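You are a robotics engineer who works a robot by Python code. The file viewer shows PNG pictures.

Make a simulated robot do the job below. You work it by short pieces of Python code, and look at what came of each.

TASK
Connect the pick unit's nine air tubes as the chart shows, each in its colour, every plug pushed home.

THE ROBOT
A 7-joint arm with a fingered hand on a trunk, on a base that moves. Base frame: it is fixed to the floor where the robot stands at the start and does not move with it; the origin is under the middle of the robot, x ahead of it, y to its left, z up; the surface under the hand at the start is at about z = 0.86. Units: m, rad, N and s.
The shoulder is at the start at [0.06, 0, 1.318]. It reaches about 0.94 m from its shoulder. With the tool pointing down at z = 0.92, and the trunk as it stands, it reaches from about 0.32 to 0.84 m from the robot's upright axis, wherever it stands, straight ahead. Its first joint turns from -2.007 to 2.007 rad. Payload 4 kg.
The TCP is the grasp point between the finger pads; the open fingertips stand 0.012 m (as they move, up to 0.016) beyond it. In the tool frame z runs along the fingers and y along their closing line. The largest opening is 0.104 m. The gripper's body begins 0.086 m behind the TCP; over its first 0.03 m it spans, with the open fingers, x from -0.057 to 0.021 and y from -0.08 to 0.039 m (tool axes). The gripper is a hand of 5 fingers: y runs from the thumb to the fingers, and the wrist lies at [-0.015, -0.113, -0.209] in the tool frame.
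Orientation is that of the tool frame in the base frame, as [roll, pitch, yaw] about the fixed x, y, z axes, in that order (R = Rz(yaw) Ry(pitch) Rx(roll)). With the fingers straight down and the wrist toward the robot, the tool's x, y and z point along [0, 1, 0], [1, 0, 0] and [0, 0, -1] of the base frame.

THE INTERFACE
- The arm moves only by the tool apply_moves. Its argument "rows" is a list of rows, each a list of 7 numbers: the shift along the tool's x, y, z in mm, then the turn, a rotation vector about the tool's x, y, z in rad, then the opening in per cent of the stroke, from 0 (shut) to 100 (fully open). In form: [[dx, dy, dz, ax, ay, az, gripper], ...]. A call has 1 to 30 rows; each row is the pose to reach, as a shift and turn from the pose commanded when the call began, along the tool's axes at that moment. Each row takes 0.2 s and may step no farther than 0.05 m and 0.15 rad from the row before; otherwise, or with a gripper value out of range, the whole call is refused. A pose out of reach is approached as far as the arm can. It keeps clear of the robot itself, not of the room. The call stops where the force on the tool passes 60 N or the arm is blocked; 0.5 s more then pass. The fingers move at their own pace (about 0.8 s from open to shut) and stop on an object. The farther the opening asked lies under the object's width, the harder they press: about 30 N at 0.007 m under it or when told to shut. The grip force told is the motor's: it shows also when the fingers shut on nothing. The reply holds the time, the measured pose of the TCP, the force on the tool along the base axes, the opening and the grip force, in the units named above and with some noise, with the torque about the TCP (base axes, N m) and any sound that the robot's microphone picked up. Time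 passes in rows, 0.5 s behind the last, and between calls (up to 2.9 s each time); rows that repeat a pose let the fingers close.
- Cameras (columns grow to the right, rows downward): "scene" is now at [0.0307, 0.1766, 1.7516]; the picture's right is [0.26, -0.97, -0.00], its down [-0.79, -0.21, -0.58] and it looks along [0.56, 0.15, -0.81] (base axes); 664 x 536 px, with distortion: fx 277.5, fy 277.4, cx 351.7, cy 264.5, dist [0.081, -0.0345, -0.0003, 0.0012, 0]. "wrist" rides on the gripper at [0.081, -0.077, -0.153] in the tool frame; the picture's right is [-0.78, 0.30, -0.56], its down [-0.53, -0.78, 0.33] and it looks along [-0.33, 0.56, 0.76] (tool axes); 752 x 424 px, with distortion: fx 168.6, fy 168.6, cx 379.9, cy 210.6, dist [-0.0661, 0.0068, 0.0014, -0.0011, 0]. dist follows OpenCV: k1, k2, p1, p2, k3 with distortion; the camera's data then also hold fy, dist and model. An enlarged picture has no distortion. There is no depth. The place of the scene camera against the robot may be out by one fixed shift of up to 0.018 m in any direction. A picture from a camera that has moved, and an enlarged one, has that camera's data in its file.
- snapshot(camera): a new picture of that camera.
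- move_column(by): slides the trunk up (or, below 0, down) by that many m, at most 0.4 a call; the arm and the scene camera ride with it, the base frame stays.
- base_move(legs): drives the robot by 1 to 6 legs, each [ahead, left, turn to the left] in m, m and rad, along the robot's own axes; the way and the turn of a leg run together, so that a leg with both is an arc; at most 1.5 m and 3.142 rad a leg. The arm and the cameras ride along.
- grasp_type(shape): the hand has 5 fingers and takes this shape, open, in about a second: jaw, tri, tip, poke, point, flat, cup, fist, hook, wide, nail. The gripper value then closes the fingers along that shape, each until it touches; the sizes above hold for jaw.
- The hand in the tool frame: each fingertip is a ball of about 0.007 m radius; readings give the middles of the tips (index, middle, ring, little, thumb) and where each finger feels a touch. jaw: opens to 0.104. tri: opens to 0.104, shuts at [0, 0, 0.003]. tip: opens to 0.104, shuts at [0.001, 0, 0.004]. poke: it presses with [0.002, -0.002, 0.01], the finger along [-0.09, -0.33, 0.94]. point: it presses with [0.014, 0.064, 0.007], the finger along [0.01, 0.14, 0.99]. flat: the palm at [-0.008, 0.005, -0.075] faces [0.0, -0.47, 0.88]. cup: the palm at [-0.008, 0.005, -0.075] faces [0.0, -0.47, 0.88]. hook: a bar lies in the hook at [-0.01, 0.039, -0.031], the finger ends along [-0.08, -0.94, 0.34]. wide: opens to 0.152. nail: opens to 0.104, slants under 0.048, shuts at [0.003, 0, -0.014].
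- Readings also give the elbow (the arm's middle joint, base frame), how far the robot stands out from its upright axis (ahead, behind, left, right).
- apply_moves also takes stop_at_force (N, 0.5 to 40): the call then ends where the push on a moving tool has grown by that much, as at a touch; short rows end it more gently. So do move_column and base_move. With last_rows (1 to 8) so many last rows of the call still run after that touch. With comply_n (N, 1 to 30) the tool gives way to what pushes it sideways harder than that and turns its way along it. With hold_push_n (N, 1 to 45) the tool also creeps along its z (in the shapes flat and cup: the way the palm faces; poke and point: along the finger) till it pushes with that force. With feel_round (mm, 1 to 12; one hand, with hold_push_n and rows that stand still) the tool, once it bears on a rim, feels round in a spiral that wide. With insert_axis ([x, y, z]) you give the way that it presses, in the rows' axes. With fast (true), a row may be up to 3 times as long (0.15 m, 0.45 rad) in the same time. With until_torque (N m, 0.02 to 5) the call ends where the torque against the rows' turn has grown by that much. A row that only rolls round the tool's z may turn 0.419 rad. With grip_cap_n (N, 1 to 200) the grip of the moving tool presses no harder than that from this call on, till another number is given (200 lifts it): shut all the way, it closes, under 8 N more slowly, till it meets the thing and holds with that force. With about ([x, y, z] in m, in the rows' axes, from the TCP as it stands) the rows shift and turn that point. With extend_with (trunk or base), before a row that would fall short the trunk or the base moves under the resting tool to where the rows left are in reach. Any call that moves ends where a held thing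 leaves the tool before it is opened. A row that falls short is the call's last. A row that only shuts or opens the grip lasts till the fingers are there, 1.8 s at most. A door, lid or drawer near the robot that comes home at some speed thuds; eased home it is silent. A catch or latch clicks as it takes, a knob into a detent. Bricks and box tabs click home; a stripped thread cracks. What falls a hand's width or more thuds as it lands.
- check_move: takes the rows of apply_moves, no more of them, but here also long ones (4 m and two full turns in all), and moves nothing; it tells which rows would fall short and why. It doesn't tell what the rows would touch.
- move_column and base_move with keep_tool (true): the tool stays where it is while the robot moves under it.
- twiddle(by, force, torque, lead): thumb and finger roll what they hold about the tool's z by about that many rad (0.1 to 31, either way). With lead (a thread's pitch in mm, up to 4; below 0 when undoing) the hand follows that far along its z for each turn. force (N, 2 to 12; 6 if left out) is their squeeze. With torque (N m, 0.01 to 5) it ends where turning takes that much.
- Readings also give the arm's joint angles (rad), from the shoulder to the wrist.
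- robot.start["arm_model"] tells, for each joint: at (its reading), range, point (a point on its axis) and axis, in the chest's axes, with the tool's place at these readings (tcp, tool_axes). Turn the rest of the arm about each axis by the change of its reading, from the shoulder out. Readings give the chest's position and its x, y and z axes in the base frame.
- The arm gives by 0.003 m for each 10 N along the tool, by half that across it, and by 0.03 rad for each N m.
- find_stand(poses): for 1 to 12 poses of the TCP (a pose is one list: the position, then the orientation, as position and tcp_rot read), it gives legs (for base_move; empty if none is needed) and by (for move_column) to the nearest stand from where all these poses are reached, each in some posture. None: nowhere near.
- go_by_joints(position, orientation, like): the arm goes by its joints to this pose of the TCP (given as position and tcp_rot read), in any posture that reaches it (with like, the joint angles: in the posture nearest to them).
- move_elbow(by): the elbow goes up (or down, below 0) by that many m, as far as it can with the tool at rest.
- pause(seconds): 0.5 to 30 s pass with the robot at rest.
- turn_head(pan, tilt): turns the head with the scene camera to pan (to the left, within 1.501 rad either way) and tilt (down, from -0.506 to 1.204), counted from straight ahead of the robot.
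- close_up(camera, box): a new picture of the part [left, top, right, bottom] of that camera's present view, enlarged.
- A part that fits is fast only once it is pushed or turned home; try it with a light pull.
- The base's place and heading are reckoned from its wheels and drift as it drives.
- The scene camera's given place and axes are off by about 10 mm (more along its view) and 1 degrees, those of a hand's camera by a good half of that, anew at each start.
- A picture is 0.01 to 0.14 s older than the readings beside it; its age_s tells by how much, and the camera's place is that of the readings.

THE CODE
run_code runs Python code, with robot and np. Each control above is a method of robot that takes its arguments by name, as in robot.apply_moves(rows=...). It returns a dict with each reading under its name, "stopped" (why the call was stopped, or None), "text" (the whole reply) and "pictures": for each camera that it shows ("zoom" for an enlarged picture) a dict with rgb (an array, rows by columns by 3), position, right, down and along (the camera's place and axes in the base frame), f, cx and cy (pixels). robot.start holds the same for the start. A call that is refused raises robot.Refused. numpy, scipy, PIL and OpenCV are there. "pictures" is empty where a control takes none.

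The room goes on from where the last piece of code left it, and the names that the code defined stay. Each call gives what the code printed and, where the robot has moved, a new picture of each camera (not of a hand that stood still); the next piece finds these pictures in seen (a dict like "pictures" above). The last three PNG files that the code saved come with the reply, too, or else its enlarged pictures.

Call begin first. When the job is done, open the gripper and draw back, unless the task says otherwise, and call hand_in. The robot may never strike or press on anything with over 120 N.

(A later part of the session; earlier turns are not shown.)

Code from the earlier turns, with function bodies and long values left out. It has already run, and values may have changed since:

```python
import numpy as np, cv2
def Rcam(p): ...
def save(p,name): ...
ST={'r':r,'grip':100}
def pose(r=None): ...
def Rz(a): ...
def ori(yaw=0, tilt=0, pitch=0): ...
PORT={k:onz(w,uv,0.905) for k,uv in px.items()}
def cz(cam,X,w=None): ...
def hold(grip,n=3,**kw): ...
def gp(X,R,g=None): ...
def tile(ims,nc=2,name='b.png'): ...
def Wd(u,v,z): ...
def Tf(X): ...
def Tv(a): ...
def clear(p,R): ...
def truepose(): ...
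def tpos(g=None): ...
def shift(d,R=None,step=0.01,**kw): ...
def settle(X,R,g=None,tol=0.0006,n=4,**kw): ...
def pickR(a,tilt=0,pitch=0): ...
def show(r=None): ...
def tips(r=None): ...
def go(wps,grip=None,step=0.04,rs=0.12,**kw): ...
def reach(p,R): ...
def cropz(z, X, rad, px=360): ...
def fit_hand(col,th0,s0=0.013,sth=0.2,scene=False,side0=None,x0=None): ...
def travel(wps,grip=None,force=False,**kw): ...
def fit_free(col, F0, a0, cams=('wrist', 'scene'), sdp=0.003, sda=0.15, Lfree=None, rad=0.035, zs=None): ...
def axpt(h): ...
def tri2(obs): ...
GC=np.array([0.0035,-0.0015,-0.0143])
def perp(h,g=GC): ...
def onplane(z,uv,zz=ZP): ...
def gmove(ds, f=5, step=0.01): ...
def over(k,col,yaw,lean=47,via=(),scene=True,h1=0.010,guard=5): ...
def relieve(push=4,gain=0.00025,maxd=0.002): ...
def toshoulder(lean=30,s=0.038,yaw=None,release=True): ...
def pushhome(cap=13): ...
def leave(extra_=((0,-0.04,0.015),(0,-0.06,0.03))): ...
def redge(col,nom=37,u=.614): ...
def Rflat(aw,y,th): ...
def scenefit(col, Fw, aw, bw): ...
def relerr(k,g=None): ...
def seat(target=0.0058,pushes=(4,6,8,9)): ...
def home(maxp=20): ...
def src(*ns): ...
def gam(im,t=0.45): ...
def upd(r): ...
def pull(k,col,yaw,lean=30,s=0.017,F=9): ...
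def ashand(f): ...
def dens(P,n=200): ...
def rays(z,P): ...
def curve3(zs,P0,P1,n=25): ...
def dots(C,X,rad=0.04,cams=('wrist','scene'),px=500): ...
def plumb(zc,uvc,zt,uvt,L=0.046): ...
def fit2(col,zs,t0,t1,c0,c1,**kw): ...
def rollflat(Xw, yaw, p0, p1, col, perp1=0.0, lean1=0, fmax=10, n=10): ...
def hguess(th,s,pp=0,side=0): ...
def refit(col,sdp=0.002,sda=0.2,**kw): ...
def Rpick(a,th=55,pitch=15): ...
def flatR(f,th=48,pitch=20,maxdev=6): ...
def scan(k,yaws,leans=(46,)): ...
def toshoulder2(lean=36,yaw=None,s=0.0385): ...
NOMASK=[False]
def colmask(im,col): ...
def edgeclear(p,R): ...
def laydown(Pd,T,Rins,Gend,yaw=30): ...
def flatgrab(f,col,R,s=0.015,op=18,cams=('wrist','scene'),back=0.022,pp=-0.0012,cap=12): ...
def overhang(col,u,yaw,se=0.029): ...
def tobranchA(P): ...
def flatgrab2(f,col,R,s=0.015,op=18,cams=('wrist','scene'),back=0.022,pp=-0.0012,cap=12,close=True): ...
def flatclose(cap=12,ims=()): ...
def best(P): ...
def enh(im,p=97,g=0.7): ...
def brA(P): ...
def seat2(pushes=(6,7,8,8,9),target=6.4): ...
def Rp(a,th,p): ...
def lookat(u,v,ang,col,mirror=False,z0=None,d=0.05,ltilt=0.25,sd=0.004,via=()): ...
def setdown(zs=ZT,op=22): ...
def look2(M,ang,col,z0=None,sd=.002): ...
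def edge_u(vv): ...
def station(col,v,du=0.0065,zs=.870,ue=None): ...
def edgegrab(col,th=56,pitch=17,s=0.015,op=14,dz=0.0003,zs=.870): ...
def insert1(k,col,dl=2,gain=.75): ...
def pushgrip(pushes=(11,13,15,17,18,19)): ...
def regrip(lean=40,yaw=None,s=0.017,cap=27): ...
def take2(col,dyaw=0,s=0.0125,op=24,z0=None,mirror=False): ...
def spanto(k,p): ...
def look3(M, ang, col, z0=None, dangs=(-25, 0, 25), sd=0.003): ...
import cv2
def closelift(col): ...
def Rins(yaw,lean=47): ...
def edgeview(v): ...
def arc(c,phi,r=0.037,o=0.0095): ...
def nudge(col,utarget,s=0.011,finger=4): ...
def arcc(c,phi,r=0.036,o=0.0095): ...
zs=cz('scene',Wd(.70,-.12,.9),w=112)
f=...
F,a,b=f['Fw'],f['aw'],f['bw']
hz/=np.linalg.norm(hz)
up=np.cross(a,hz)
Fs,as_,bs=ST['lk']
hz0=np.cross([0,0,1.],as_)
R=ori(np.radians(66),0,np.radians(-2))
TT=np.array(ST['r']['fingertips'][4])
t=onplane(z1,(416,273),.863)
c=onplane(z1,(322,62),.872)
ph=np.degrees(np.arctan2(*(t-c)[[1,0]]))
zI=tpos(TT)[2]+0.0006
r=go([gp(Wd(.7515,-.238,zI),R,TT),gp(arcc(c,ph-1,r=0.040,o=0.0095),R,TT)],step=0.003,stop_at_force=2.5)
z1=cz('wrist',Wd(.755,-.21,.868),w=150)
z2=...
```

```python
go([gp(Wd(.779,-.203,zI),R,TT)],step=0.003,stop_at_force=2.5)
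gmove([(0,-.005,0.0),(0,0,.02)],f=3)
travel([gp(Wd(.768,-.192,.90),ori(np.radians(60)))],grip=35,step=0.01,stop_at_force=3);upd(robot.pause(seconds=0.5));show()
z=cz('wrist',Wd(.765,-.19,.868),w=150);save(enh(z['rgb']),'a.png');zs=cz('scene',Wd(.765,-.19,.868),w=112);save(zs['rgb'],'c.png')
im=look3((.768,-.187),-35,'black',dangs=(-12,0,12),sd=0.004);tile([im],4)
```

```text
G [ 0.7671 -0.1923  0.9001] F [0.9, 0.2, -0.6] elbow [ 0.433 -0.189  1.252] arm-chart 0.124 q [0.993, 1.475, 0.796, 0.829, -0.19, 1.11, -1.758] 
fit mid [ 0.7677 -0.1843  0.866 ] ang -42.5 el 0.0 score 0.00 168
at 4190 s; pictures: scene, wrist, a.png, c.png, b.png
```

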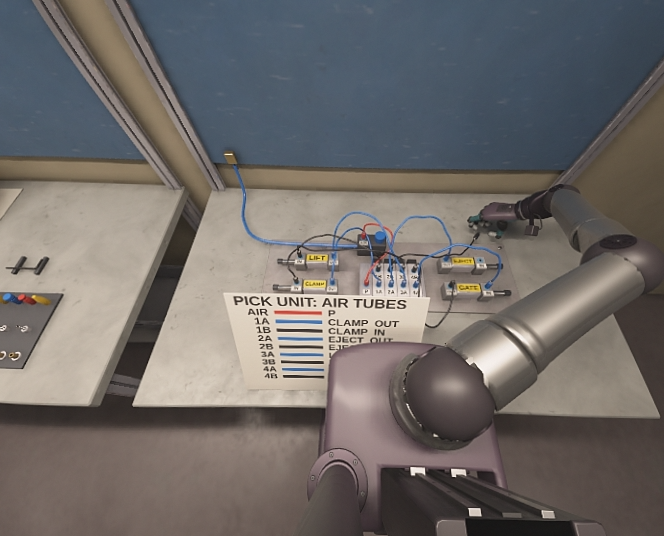

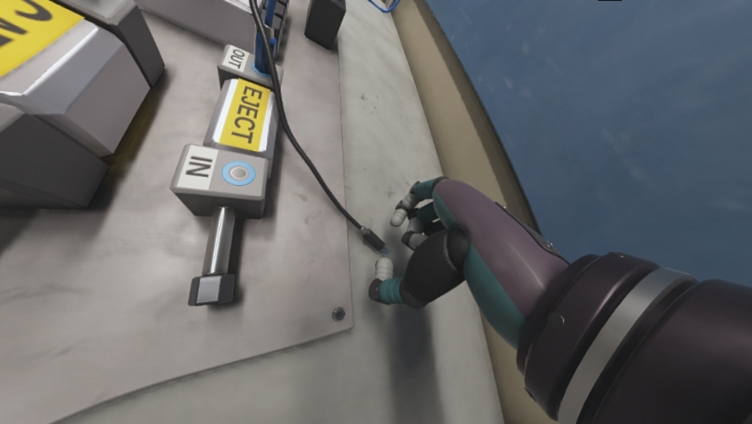

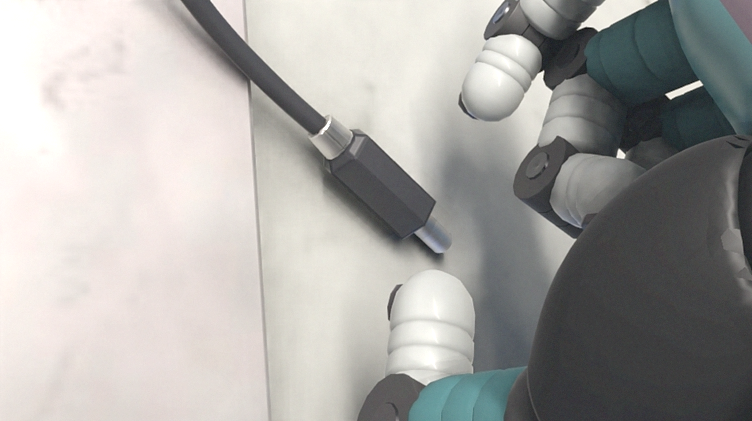

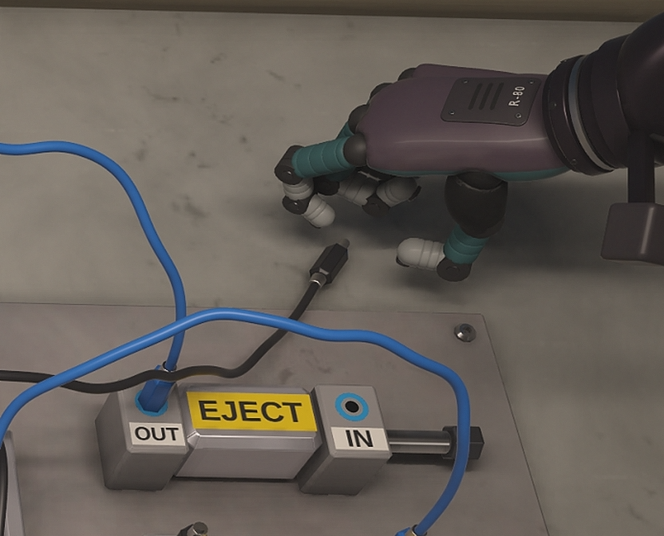

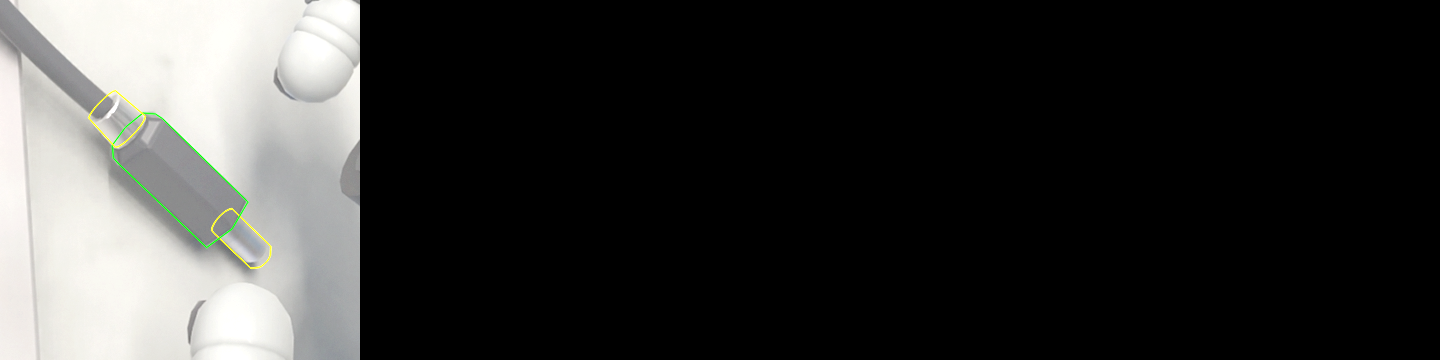

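```python
F,a,b=ST['lk'];P=gp(F-0.012*a,Rz(np.radians(12))@pickR(a));print(clear(*P),reach(*P))
take2('black',dyaw=12,s=0.012,op=20);O=axpt(ST['h']);tips();show()
```

```text
{'chart': 0.342, 'wall': 0.135, 'table': 0.0, 'unit': 0.004, 'plugs': 0.098} 0.6437264932151534
fit mid [ 0.7701 -0.1849  0.866 ] ang -41.6 el 0.0 score 0.00 122
moved [ 2.5 -0.6  0. ]
w 0.0096 gf 4.5 F [-1.0, -0.2, 4.1] i [2.7, 9.6, -13.9] t [3.0, -13.1, -15.5] touch [5.3, 9.5, -13.4] [2.4, -8.6, -13.9] 
G-C [ 2.1 -0.6  1.4]
w 0.0068 gf 5.4 F [0.5, 0.1, -0.1] i [4.1, 9.3, -13.3] t [3.2, -11.9, -15.3] touch [4.0, 4.2, -14.8] [3.1, -8.2, -14.1] 
w 0.0061 gf 8.1 F [0.1, 0.4, 0.0] i [4.1, 9.3, -13.3] t [3.3, -11.5, -15.9] touch [3.9, 3.6, -14.4] [1.5, -8.5, -14.1] 
hand fit: s 13.1 theta 85.9 side -0.9 roll 8.6 off [ 0.2 -0.2  2.9] tip [-21.1  -1.8  -9.9] score 387 spread 0.8mm 
[0.0027 0.0128 0.0002]
w 0.0061 gf 8.1 F [0.1, 0.4, 0.0] i [4.1, 9.3, -13.3] t [3.3, -11.5, -15.9] touch [3.9, 3.6, -14.4] [1.5, -8.5, -14.1] 
G [ 0.7703 -0.185   0.879 ] F [0.1, 0.4, 0.0] elbow [ 0.439 -0.187  1.24 ] arm-chart 0.120 q [0.976, 1.51, 0.782, 0.815, -0.185, 1.079, -1.752]
at 4202 s; pictures: scene, wrist, b.png
```

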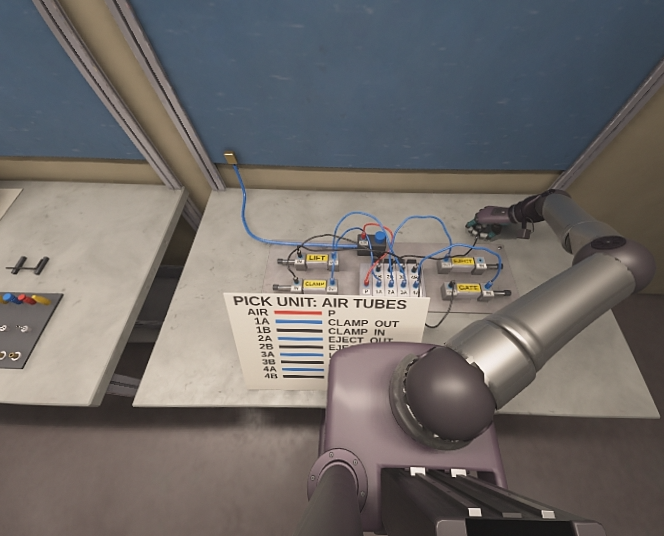

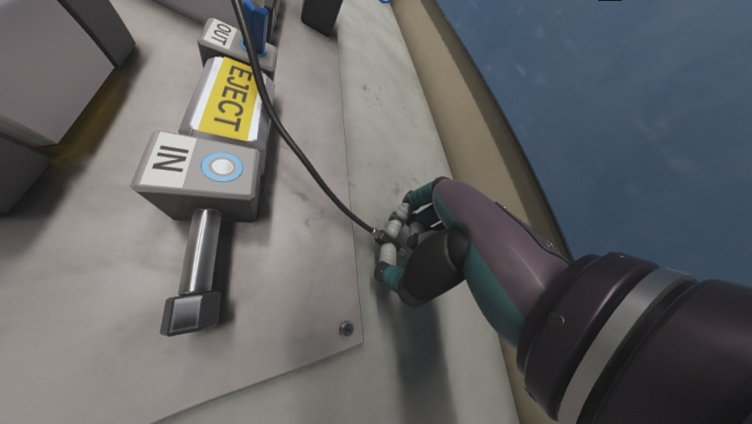

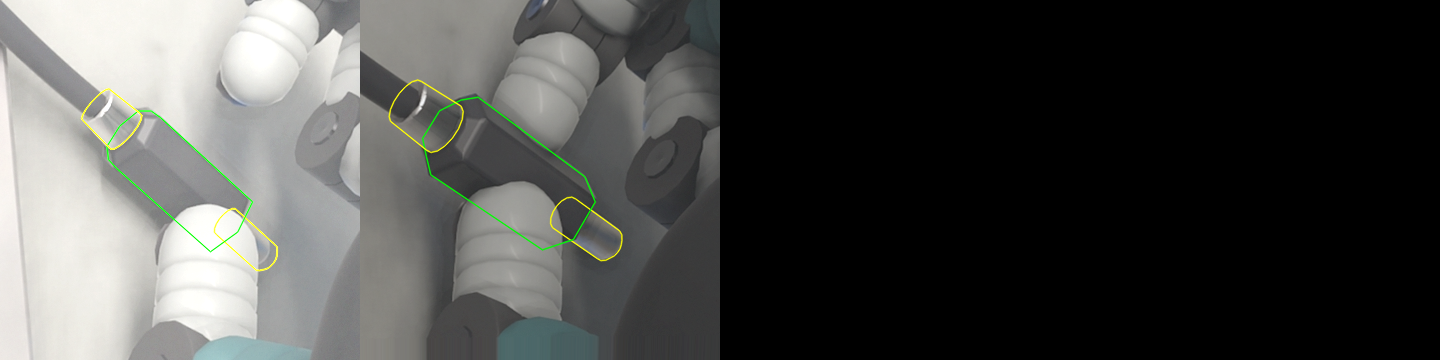

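```python
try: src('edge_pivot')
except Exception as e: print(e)
h=ST['h'];O=axpt(h)
for (u,v) in [(.778,-.18),(.71,-.215)]:
  for yaw in (-20,0,20,40):
    R=ori(np.radians(yaw),np.radians(-32));P=gp(Wd(u,v,(.860 if u>.74 else .870)+0.0065),R,O)
    print(u,v,yaw,clear(*P),'cam',Tf(P[0]+R@[.081,-.077,-.153]).round(3),'wrist',Tf(P[0]+R@[-.015,-.113,-.209]).round(3))
```

```text
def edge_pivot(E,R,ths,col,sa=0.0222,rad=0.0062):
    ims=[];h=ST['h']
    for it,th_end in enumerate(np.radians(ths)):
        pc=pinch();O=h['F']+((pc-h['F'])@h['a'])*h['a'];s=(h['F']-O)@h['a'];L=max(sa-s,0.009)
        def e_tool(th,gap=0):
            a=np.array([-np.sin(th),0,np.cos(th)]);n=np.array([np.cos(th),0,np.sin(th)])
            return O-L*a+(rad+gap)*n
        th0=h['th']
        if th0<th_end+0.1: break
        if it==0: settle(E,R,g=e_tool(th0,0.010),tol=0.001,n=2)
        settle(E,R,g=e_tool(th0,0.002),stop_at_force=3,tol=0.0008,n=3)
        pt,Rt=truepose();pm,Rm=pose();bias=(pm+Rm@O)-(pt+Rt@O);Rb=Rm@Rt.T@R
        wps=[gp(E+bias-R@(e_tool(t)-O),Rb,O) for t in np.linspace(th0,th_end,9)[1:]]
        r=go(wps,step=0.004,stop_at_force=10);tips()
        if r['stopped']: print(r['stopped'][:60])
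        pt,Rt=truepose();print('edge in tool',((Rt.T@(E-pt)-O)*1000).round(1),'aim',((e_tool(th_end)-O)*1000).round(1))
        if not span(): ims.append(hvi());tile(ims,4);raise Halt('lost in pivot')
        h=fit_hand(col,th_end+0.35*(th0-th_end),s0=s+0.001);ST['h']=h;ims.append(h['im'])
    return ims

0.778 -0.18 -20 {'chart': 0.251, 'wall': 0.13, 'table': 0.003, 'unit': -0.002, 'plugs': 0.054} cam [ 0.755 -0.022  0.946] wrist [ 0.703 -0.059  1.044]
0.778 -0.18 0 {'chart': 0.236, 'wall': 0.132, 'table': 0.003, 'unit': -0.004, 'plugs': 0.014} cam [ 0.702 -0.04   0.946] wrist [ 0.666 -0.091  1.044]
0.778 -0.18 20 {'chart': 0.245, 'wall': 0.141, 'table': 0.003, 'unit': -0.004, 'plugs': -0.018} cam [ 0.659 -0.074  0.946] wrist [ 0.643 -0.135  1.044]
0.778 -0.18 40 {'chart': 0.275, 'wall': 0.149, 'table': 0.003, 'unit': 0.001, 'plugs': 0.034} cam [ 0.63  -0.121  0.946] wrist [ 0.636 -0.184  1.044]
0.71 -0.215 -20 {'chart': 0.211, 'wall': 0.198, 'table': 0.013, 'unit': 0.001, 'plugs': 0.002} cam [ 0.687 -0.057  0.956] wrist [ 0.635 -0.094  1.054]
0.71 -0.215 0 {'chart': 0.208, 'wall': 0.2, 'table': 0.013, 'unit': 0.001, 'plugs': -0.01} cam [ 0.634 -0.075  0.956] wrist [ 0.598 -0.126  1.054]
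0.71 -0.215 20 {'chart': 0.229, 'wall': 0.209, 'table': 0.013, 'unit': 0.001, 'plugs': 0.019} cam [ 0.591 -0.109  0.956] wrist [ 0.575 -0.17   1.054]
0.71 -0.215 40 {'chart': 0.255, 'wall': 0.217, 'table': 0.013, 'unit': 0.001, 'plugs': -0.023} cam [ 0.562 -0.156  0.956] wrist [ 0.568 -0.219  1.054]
at 4202 s; pictures: none, as the robot has not moved
```

```python
R=ori(np.radians(-25),np.radians(-32));X=Wd(.712,-.218,.8765)
W=[gp(Wd(.75,-.20,.905),ori(np.radians(35)),O),gp(Wd(.715,-.215,.915),ori(np.radians(-20),np.radians(-5)),O),gp(X+[0,0,0.022],R,O)]
print([clear(*p) for p in W+[gp(X,R,O)]],Tf(gp(X,R,O)[0]+R@[.081,-.077,-.153]).round(3))
travel(W,step=0.008,stop_at_force=2);tips();show()
NOMASK[0]=True
try: h=fit_hand('black',h['th'],s0=h['s']);ST['h']=h;O=axpt(h);ims=[enh(h['im'])]
finally: NOMASK[0]=False
tile(ims,4)
```

```text
[{'chart': 0.294, 'wall': 0.16, 'table': 0.042, 'unit': 0.03, 'plugs': 0.101}, {'chart': 0.249, 'wall': 0.197, 'table': 0.052, 'unit': 0.027, 'plugs': 0.086}, {'chart': 0.215, 'wall': 0.196, 'table': 0.035, 'unit': 0.019, 'plugs': 0.028}, {'chart': 0.219, 'wall': 0.196, 'table': 0.013, 'unit': 0.001, 'plugs': 0.018}] [ 0.703 -0.059  0.956]
w 0.0058 gf 7.7 F [-0.5, 0.1, -0.1] i [4.1, 9.3, -13.3] t [4.0, -12.0, -14.6] touch [3.7, 3.8, -13.9] [3.4, -8.2, -15.1] 
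G [ 0.7123 -0.2181  0.9017] F [-0.5, 0.1, -0.1] elbow [0.555 0.064 1.376] arm-chart 0.120 q [0.124, 1.107, -0.421, 1.669, 0.848, -0.291, -0.848] 
hand fit: s 12.5 theta 83.3 side -2.1 roll 8.7 off [ 0.3 -0.1  2.6] tip [-20.   -2.4  -8.5] score 273 spread 0.2mm
at 4209 s; pictures: scene, wrist, b.png
```

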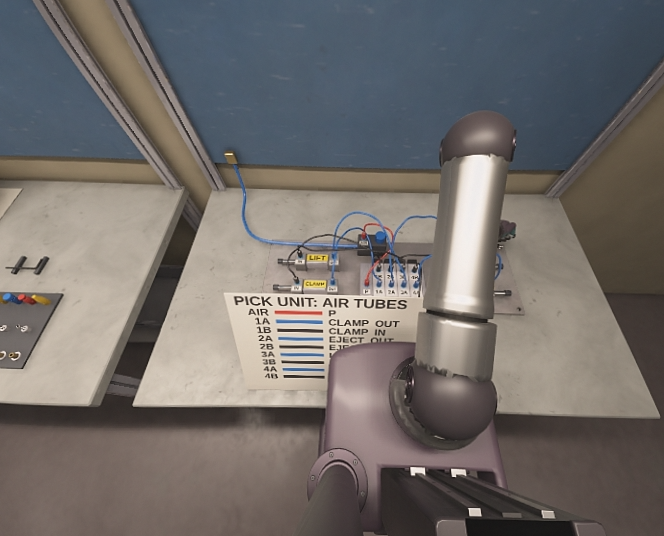

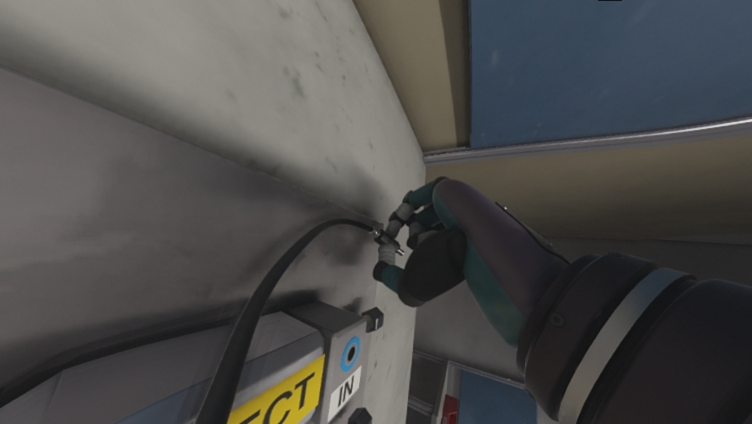

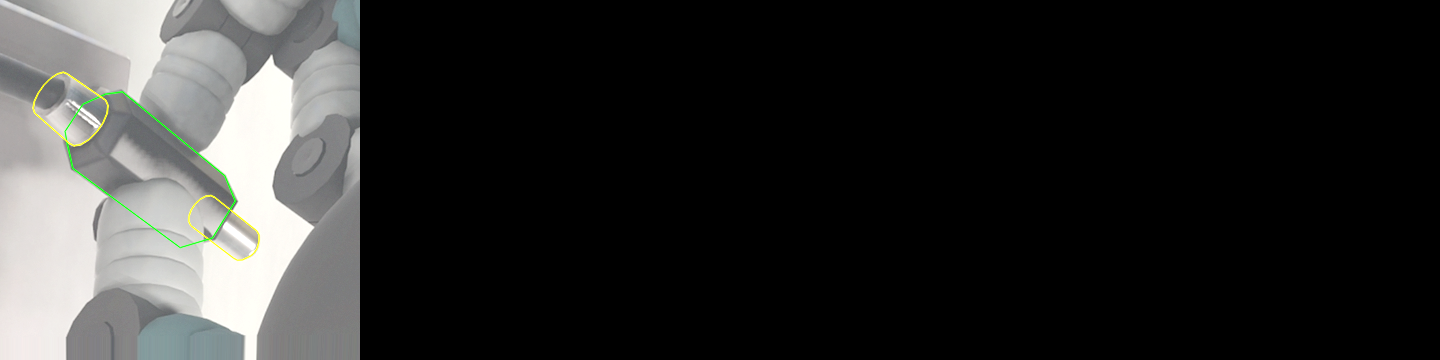

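```python
def fitb(th=None,scene=False):
    NOMASK[0]=True
    try: h=fit_hand('black',ST['h']['th'] if th is None else np.radians(th),s0=ST['h']['s'],scene=scene)
    finally: NOMASK[0]=False
    ST['h']=h;print(np.round(perp(h),4));return h
dz=Tf(tpos(O))[2]-.8755
r=shift(np.array([0,0,-(dz-0.012)]),step=0.003,stop_at_force=3);print(r['stopped'])
r=shift(np.array([0,0,-0.012]),step=0.001,stop_at_force=3);print((r['stopped'] or '')[:20],Tf(tpos(O)));tips()
h=fitb(66);O=axpt(h);tile([enh(h['im'])],4)
```

```text
None
stopped in row 13: t [ 0.7113 -0.2184  0.8754]
w 0.0058 gf 7.2 F [-0.7, 0.1, 0.9] i [4.1, 9.3, -13.3] t [2.7, -12.2, -14.6] touch [2.0, 3.6, -13.3] [2.9, -8.0, -12.9] 
hand fit: s 12.8 theta 67.7 side 0.6 roll 6.8 off [ 0.3 -0.4  0.8] tip [-19.2  -1.6  -3.8] score 277 spread 0.1mm 
[ 0.0012  0.013  -0.0003]
at 4214 s; pictures: scene, wrist, b.png
```

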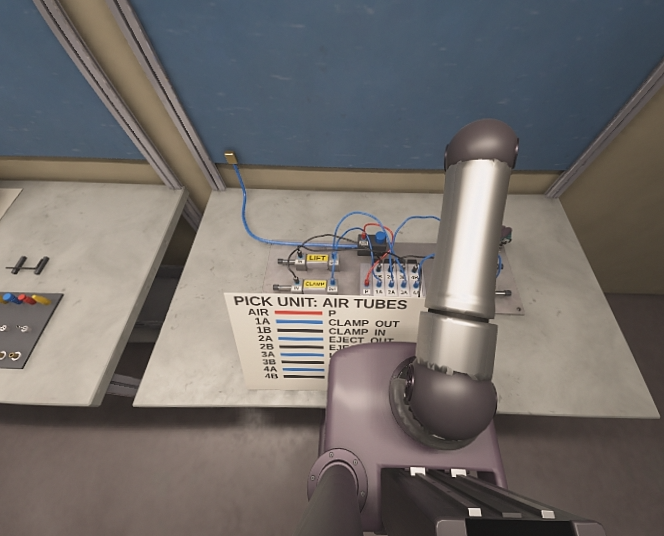

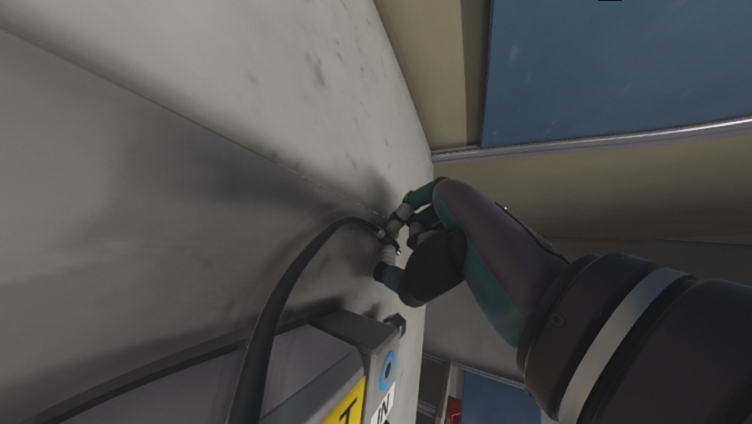

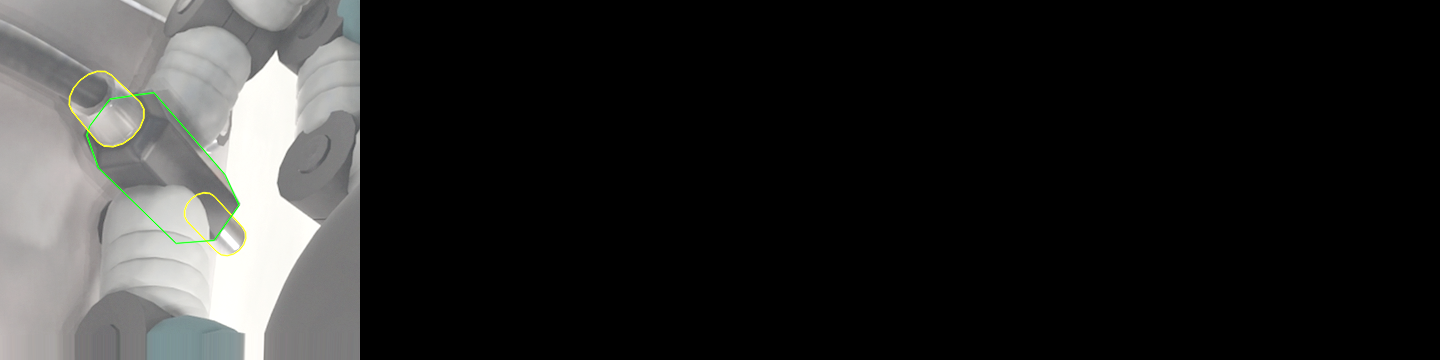

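```python
R=ori(np.radians(-25),np.radians(-38));P=gp(tpos(O),R,O);print(clear(*P),Tf(P[0]+R@[.081,-.077,-.153]).round(3))
pm,Rm=pose();X=pm+Rm@O
go([gp(X+[0,0,0.0005],R,O)],step=0.003,stop_at_force=3);r=shift(np.array([0,0,-0.002]),step=0.0007,stop_at_force=2.5);tips()
hold(0,3,grip_cap_n=12);tips()
shift(np.array([0,0,0.006]),step=0.002,stop_at_force=4);tips()
hold(0,3,grip_cap_n=16);tips()
shift(np.array([0,0,0.02]),step=0.005,stop_at_force=4);tips()
h=fitb(62);O=axpt(h);tile([enh(h['im'])],4)
```

```text
{'chart': 0.218, 'wall': 0.196, 'table': 0.012, 'unit': 0.001, 'plugs': 0.019} [ 0.705 -0.053  0.94 ]
w 0.0059 gf 8.0 F [-0.4, 0.3, 3.2] i [4.1, 9.3, -13.3] t [2.7, -12.2, -14.6] touch [3.3, 4.5, -12.7] [2.6, -8.1, -12.5] 
w 0.0061 gf 12.1 F [-0.3, -0.5, 3.7] i [4.1, 9.3, -13.3] t [2.7, -12.2, -14.6] touch [0.8, 4.5, -12.3] [3.3, -8.2, -11.4] 
w 0.006 gf 12.0 F [-0.2, -0.1, 0.2] i [4.1, 8.0, -14.4] t [2.7, -12.2, -14.6] touch [2.2, 3.7, -12.1] [2.7, -8.0, -13.8] 
w 0.0055 gf 15.8 F [0.0, -0.6, -0.5] i [7.5, 8.8, -14.2] t [1.6, -10.8, -15.0] touch [5.9, 4.2, -14.2] [2.7, -8.2, -13.7] 
w 0.0052 gf 15.8 F [0.3, -0.7, 0.3] i [5.4, 7.6, -14.5] t [4.8, -10.5, -14.3] touch [4.8, 3.6, -13.9] [3.5, -7.8, -14.7] 
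hand fit: s 13.5 theta 66.6 side 3.8 roll 7.8 off [ 0.1 -0.3  0.3] tip [-18.1  -0.   -3.9] score 251 spread 0.5mm 
[ 0.0009  0.012  -0.0001]
at 4219 s; pictures: scene, wrist, b.png
```

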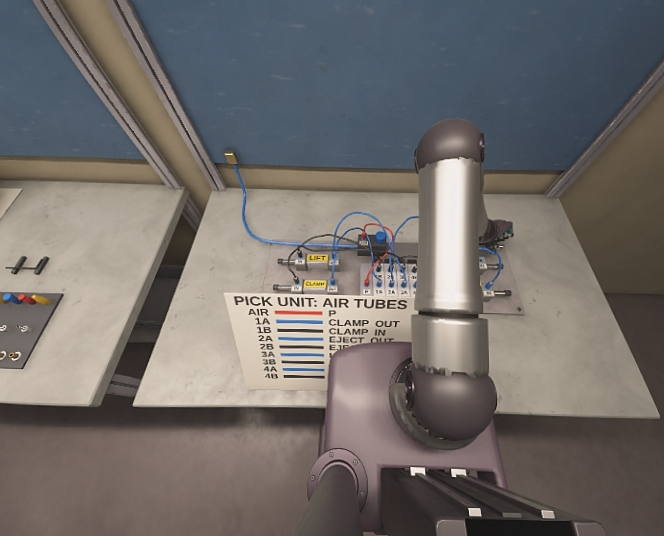

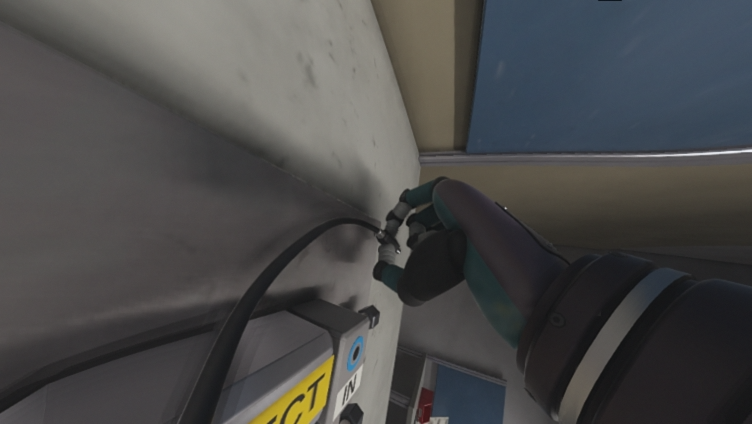

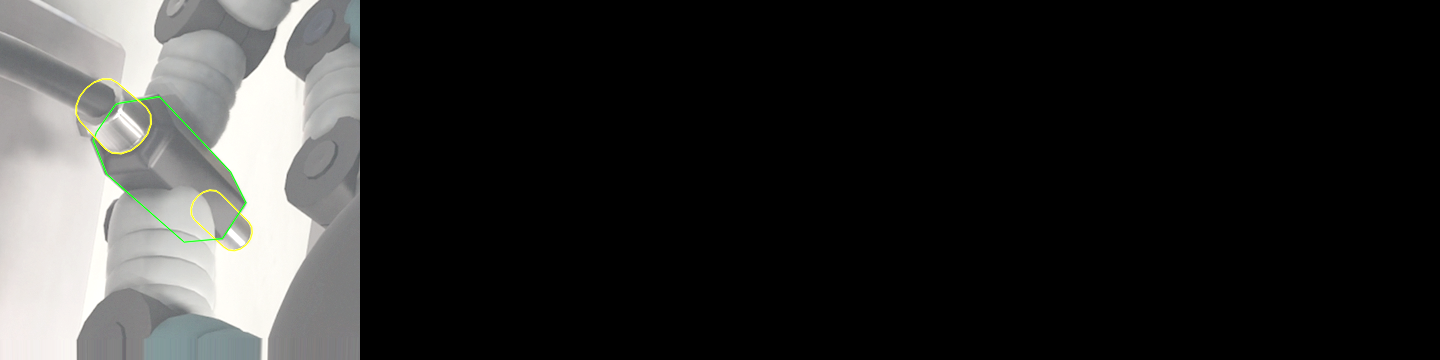

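```python
R0=pose()[1]
W=[gp(Wd(.705,-.205,.96),ori(np.radians(-15),np.radians(-25)),O),gp(Wd(.68,-.20,.99),ori(np.radians(15),np.radians(10)),O)]
print([spanto('B2',p) for p in W],[clear(*p) for p in W])
travel(W,step=0.008,stop_at_force=2.5);tips()
r=upd(robot.move_column(by=0.08,keep_tool=True));print(r['stopped'],r['chest position']);show()
for yaw in (28,40,50):
    P=gp(PORT['EI']+[0,0,0.017],ori(np.radians(yaw),np.radians(47)),GC);print(yaw,clear(*P),round(reach(*P),3),Tf(P[0]+P[1]@[.081,-.077,-.153]).round(3))
travel([gp(Wd(.655,-.18,.985),Rins(40),O)],step=0.008,stop_at_force=2.5);tips();show()
h=fit_hand('black',ST['h']['th'],s0=ST['h']['s'],scene=True);ST['h']=h;print(np.round(perp(h),4));tile([enh(i) for i in h['ims']],4)
zs=cz('scene',Wd(.65,-.04,.98),w=150);save(zs['rgb'],'a.png')
```

```text
[0.347, 0.337] [{'chart': 0.204, 'wall': 0.204, 'table': 0.095, 'unit': 0.05, 'plugs': 0.077}, {'chart': 0.253, 'wall': 0.231, 'table': 0.124, 'unit': 0.078, 'plugs': 0.103}]
w 0.0052 gf 16.0 F [1.0, -0.2, -0.2] i [5.4, 7.6, -14.5] t [4.8, -11.1, -14.7] touch [6.0, 4.0, -15.2] [5.0, -9.1, -13.8] 
None [0.1039, 0.182, 1.2978]
G [ 0.684  -0.2012  0.9883] F [-0.4, 0.0, 0.0] elbow [ 0.333 -0.217  1.41 ] arm-chart 0.207 q [1.29, 1.243, 0.71, 1.426, -0.002, 0.529, -1.239] 
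28 {'chart': 0.315, 'wall': 0.252, 'table': 0.05, 'unit': 0.008, 'plugs': 0.045} 0.632 [ 0.6   -0.231  1.083]
40 {'chart': 0.331, 'wall': 0.239, 'table': 0.05, 'unit': 0.008, 'plugs': 0.053} 0.658 [ 0.617 -0.239  1.083]
50 {'chart': 0.343, 'wall': 0.224, 'table': 0.05, 'unit': 0.008, 'plugs': 0.06} 0.676 [ 0.633 -0.242  1.083]
w 0.0052 gf 15.9 F [0.2, -0.7, 0.3] i [5.4, 7.6, -14.5] t [4.8, -11.1, -14.7] touch [5.8, 4.7, -14.0] [5.0, -8.1, -14.2] 
G [ 0.6578 -0.1809  0.9839] F [0.2, -0.7, 0.3] elbow [ 0.424 -0.197  1.286] arm-chart 0.173 q [1.021, 1.604, 0.649, 0.635, 0.003, 1.632, -1.176] 
hand fit: s 11.1 theta 65.5 side -0.7 roll 6.0 off [ 0.  -0.7  0. ] tip [-15.8  -2.8  -5. ] score 665 spread 0.2mm [-0.4  0.1]
[ 0.0004  0.0095 -0.001 ]
at 4231 s; pictures: scene, wrist, b.png, a.png
```

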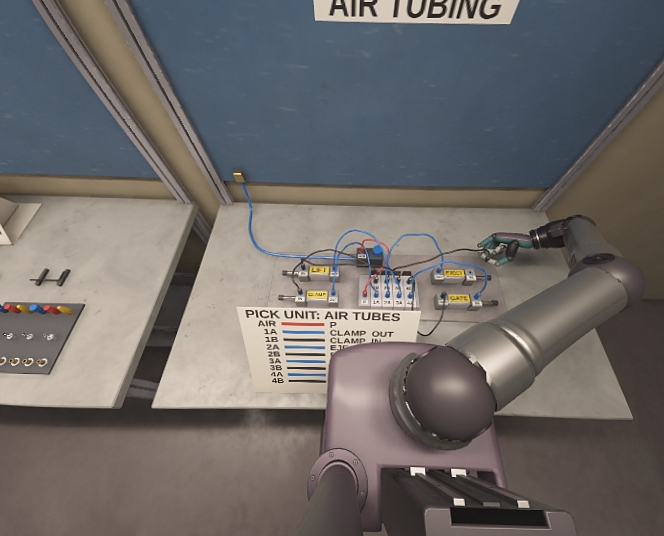

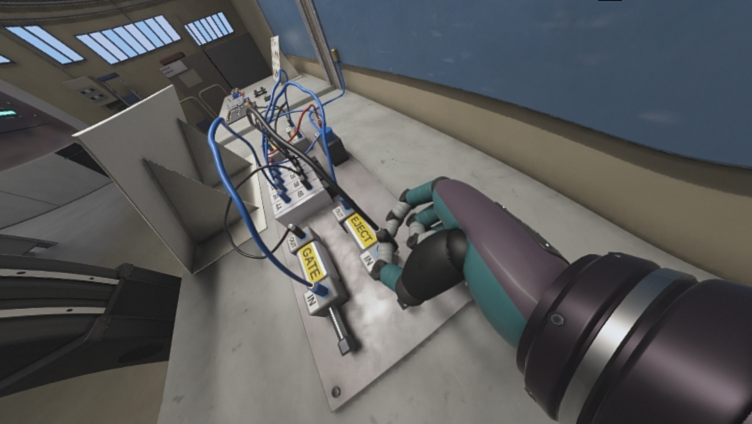

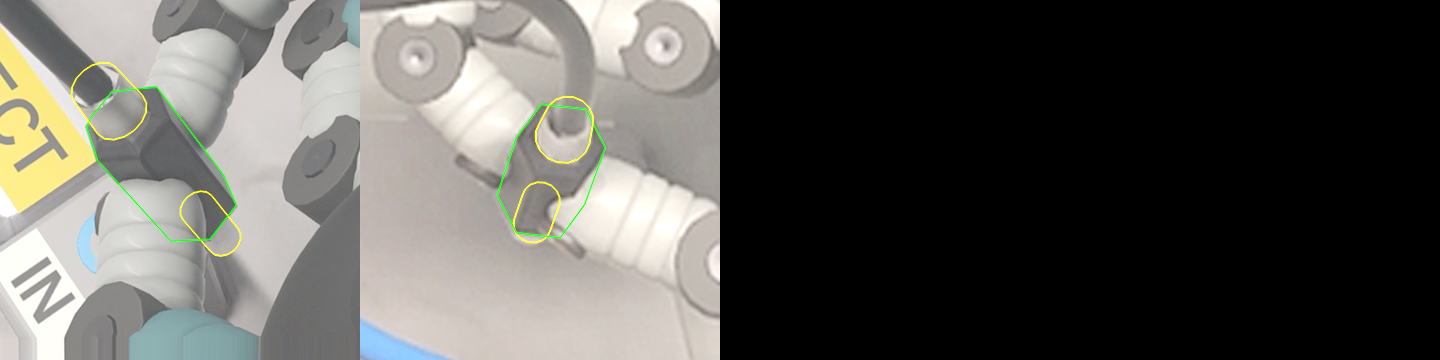

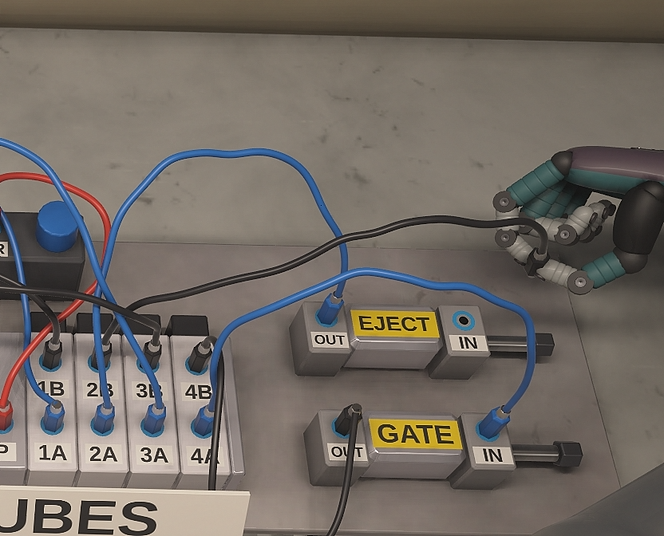

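```python
over('EI','black',36,47,via=[(Wd(.646,-.16,.94),None)],h1=.010,guard=3)
```

```text
hand fit: s 10.9 theta 65.3 side -0.4 roll 6.3 off [-0.  -0.8 -0.1] tip [-15.7  -2.7  -5.1] score 631 spread 0.3mm [-0.6  0.6]
ring EI wrist off mm 0.3 -0.2 score 51.2
hand fit: s 12.3 theta 64.6 side 7.6 roll 11.6 off [ 0.1 -0.6  0.3] tip [-15.2   1.1  -3.3] score 506 spread 0.5mm [ 0.  -1.1]
ring EI wrist off mm 0.2 -0.2 score 36.9
ring EI scene off mm 0.9 -0.6 score 37.7
  scene [-0.2  3.9  2. ] 138  wrist [2.4 3.4 3.9]
tip-ring [1.8 3.8 2.1]
G [ 0.6431 -0.1485  0.9404] F [-0.2, 0.1, -0.2] elbow [ 0.398 -0.211  1.274] arm-chart 0.176 q [1.107, 1.637, 0.667, 0.817, 0.04, 1.447, -1.239] 
{'chart': 0.321, 'wall': 0.246, 'table': 0.06, 'unit': 0.017, 'plugs': 0.046}
at 4236 s; pictures: scene, wrist, b.png
```

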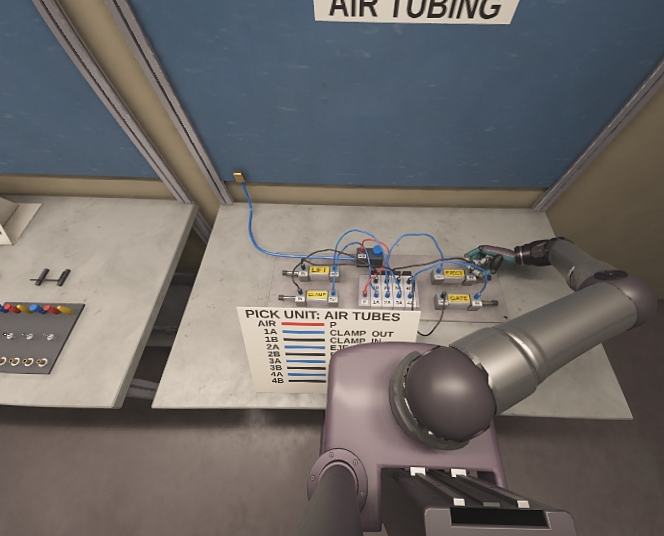

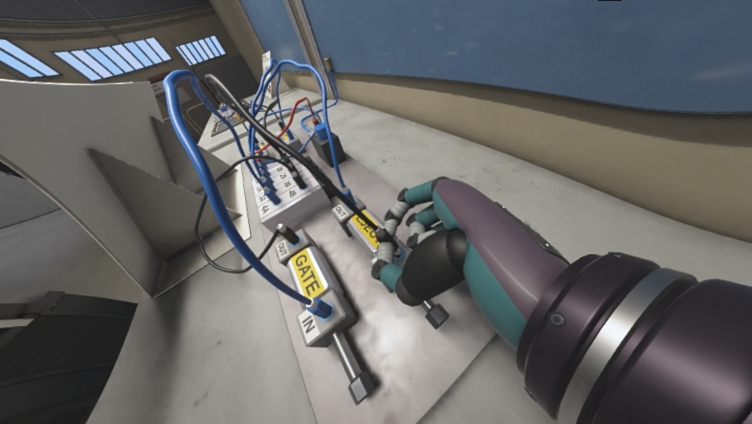

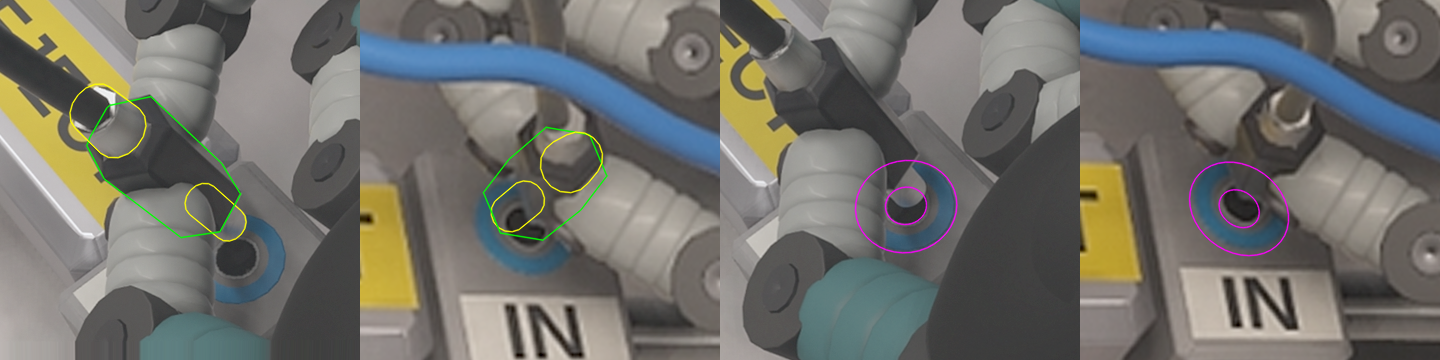

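```python
for i in range(3): hold(0,2);tips()
h=fit_hand('black',np.radians(65),s0=0.011,scene=True);ST['h']=h;print(np.round(perp(h),4))
NOMASK[0]=True
try: h2=fit_hand('black',np.radians(65),s0=0.011,scene=True)
finally: NOMASK[0]=False
tile([enh(i) for i in h['ims']+h2['ims']],4)
X=tpos(axpt(h));zw=cropz(cz('wrist',X),X,0.028);zs=cropz(cz('scene',X),X,0.028)
save(np.hstack([cv2.resize(enh(zw['rgb']),(700,700),interpolation=cv2.INTER_CUBIC),cv2.resize(enh(zs['rgb']),(700,700),interpolation=cv2.INTER_CUBIC)]),'a.png')
```

```text
w 0.0045 gf 16.3 F [0.0, -0.2, -0.2] i [6.8, 8.8, -13.6] t [4.8, -11.1, -14.7] touch [5.8, 4.4, -13.9] [4.9, -8.1, -14.5] 
w 0.0045 gf 15.8 F [-0.6, -0.2, 0.8] i [6.8, 8.8, -13.6] t [4.8, -11.1, -14.7] touch [6.2, 4.1, -14.3] [5.6, -8.1, -15.1] 
w 0.0043 gf 16.0 F [-0.4, 0.1, -0.6] i [4.2, 8.0, -13.6] t [4.8, -11.1, -14.7] touch [3.8, 4.8, -13.4] [4.9, -7.6, -15.3] 
hand fit: s 10.2 theta 67.2 side -4.3 roll 2.9 off [-0.  -0.2 -0.1] tip [-15.9  -3.4  -5.6] score 567 spread 0.2mm [-0.3  0.8]
[ 0.0004  0.0094 -0.0004]
hand fit: s 11.8 theta 66.9 side -5.0 roll 2.8 off [0.4 0.6 1.1] tip [-16.8  -3.   -3.7] score 302 spread 1.4mm [-0.6 -0.6]
at 4238 s; pictures: scene, wrist, b.png, a.png
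```

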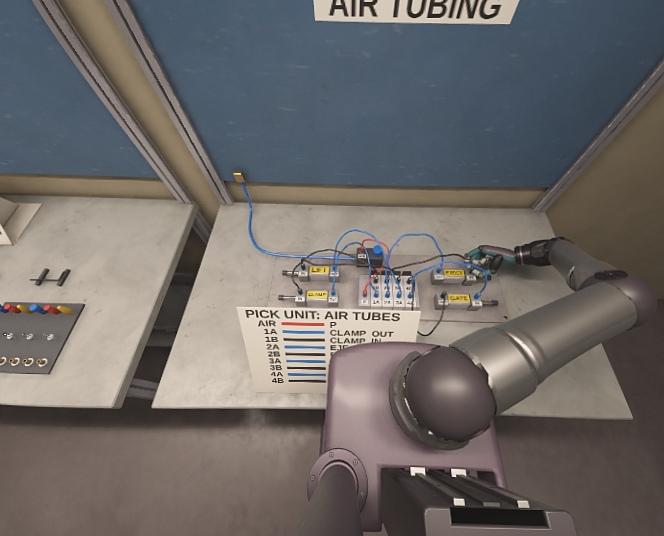

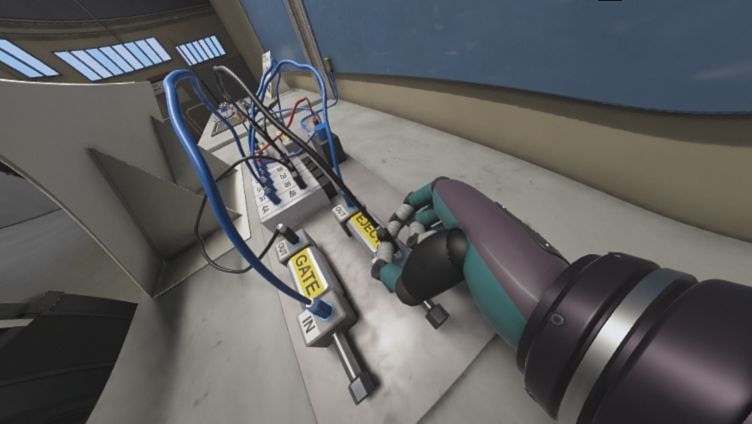

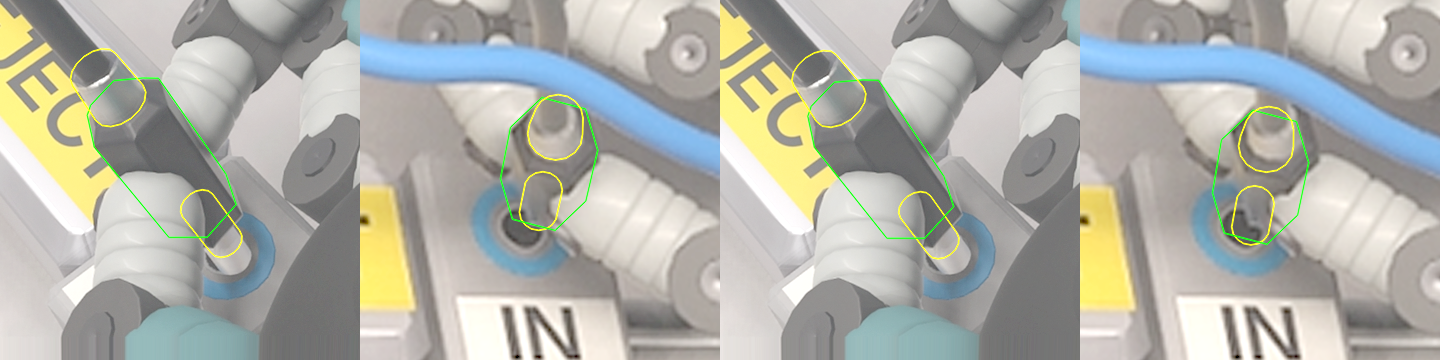

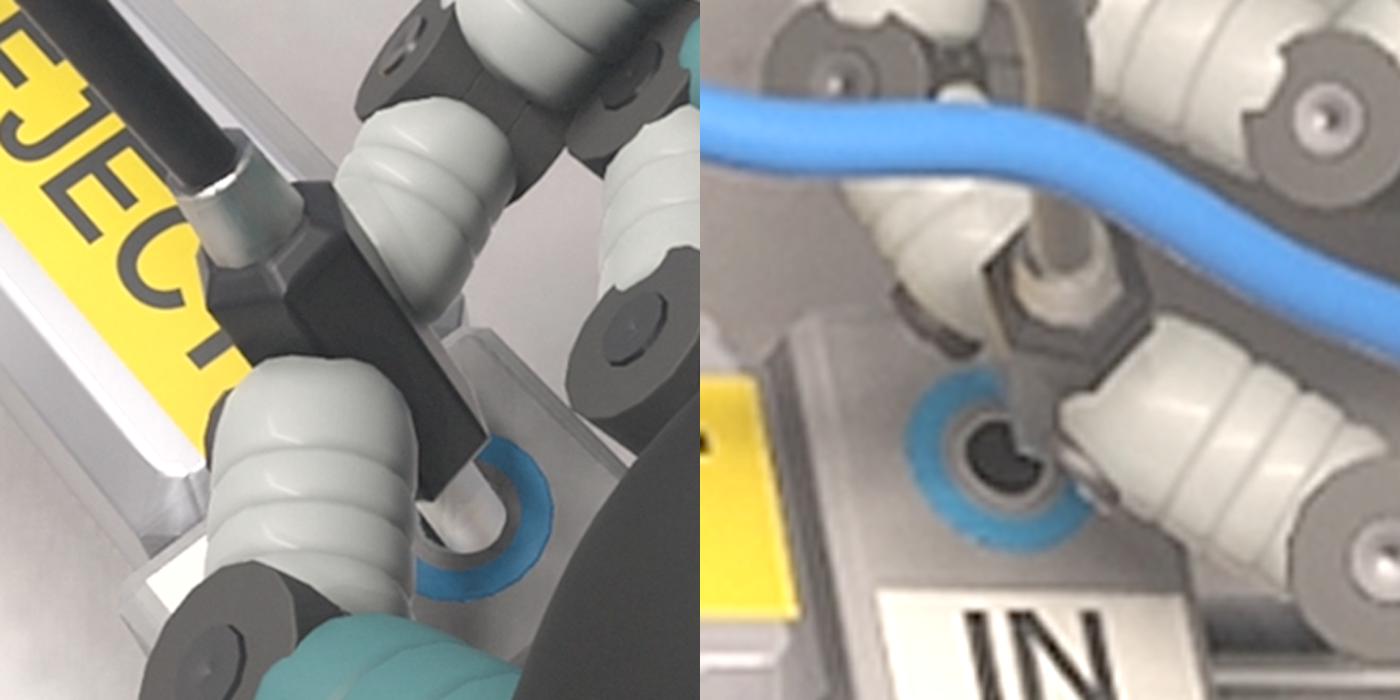

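```python
ims=[]
for i in range(3):
    pt,Rt=truepose();h=ST['h']
    f=fit_free('black',pt+Rt@h['F'],Rt@h['a'],sdp=0.0015,sda=0.08);print('   tip-T',(Tv(f['tipw']-ST['T'])*1000).round(1),'tool tip',(f['tip']*1000).round(1));ims+=[enh(x) for x in f['ims']]
    hold(0,2);tips()
tile(ims,4)
```

```text
free fit: tip [ 0.6427 -0.1579  0.9209] axis [ 0.11 -0.42 -0.9 ] Lfree 16.5 score 564 spread 0.2
   tip-T [-2.  -4.5  4.8] tool tip [-16.3  -6.9  -8.5]
w 0.0042 gf 16.1 F [0.7, -0.8, -0.4] i [3.6, 8.0, -13.1] t [5.5, -11.3, -15.2] touch [4.7, 4.0, -13.8] [5.0, -8.6, -13.8] 
free fit: tip [ 0.6427 -0.158   0.9208] axis [ 0.11 -0.42 -0.9 ] Lfree 16.4 score 568 spread 0.6
   tip-T [-2.  -4.6  4.7] tool tip [-16.4  -7.   -8.5]
w 0.004 gf 16.2 F [-0.2, 0.6, -0.3] i [6.5, 7.6, -12.9] t [3.9, -10.9, -14.9] touch [6.0, 4.7, -12.7] [4.2, -8.0, -14.2] 
free fit: tip [ 0.6452 -0.1582  0.9208] axis [ 0.21 -0.38 -0.9 ] Lfree 15.7 score 491 spread 0.1
   tip-T [ 0.5 -4.7  4.7] tool tip [-17.6  -5.   -9.6]
w 0.0043 gf 16.0 F [0.1, -0.1, -1.1] i [5.8, 7.5, -13.4] t [3.6, -11.2, -14.9] touch [4.8, 3.9, -13.7] [4.5, -7.8, -15.4]
at 4241 s; pictures: scene, wrist, b.png
```

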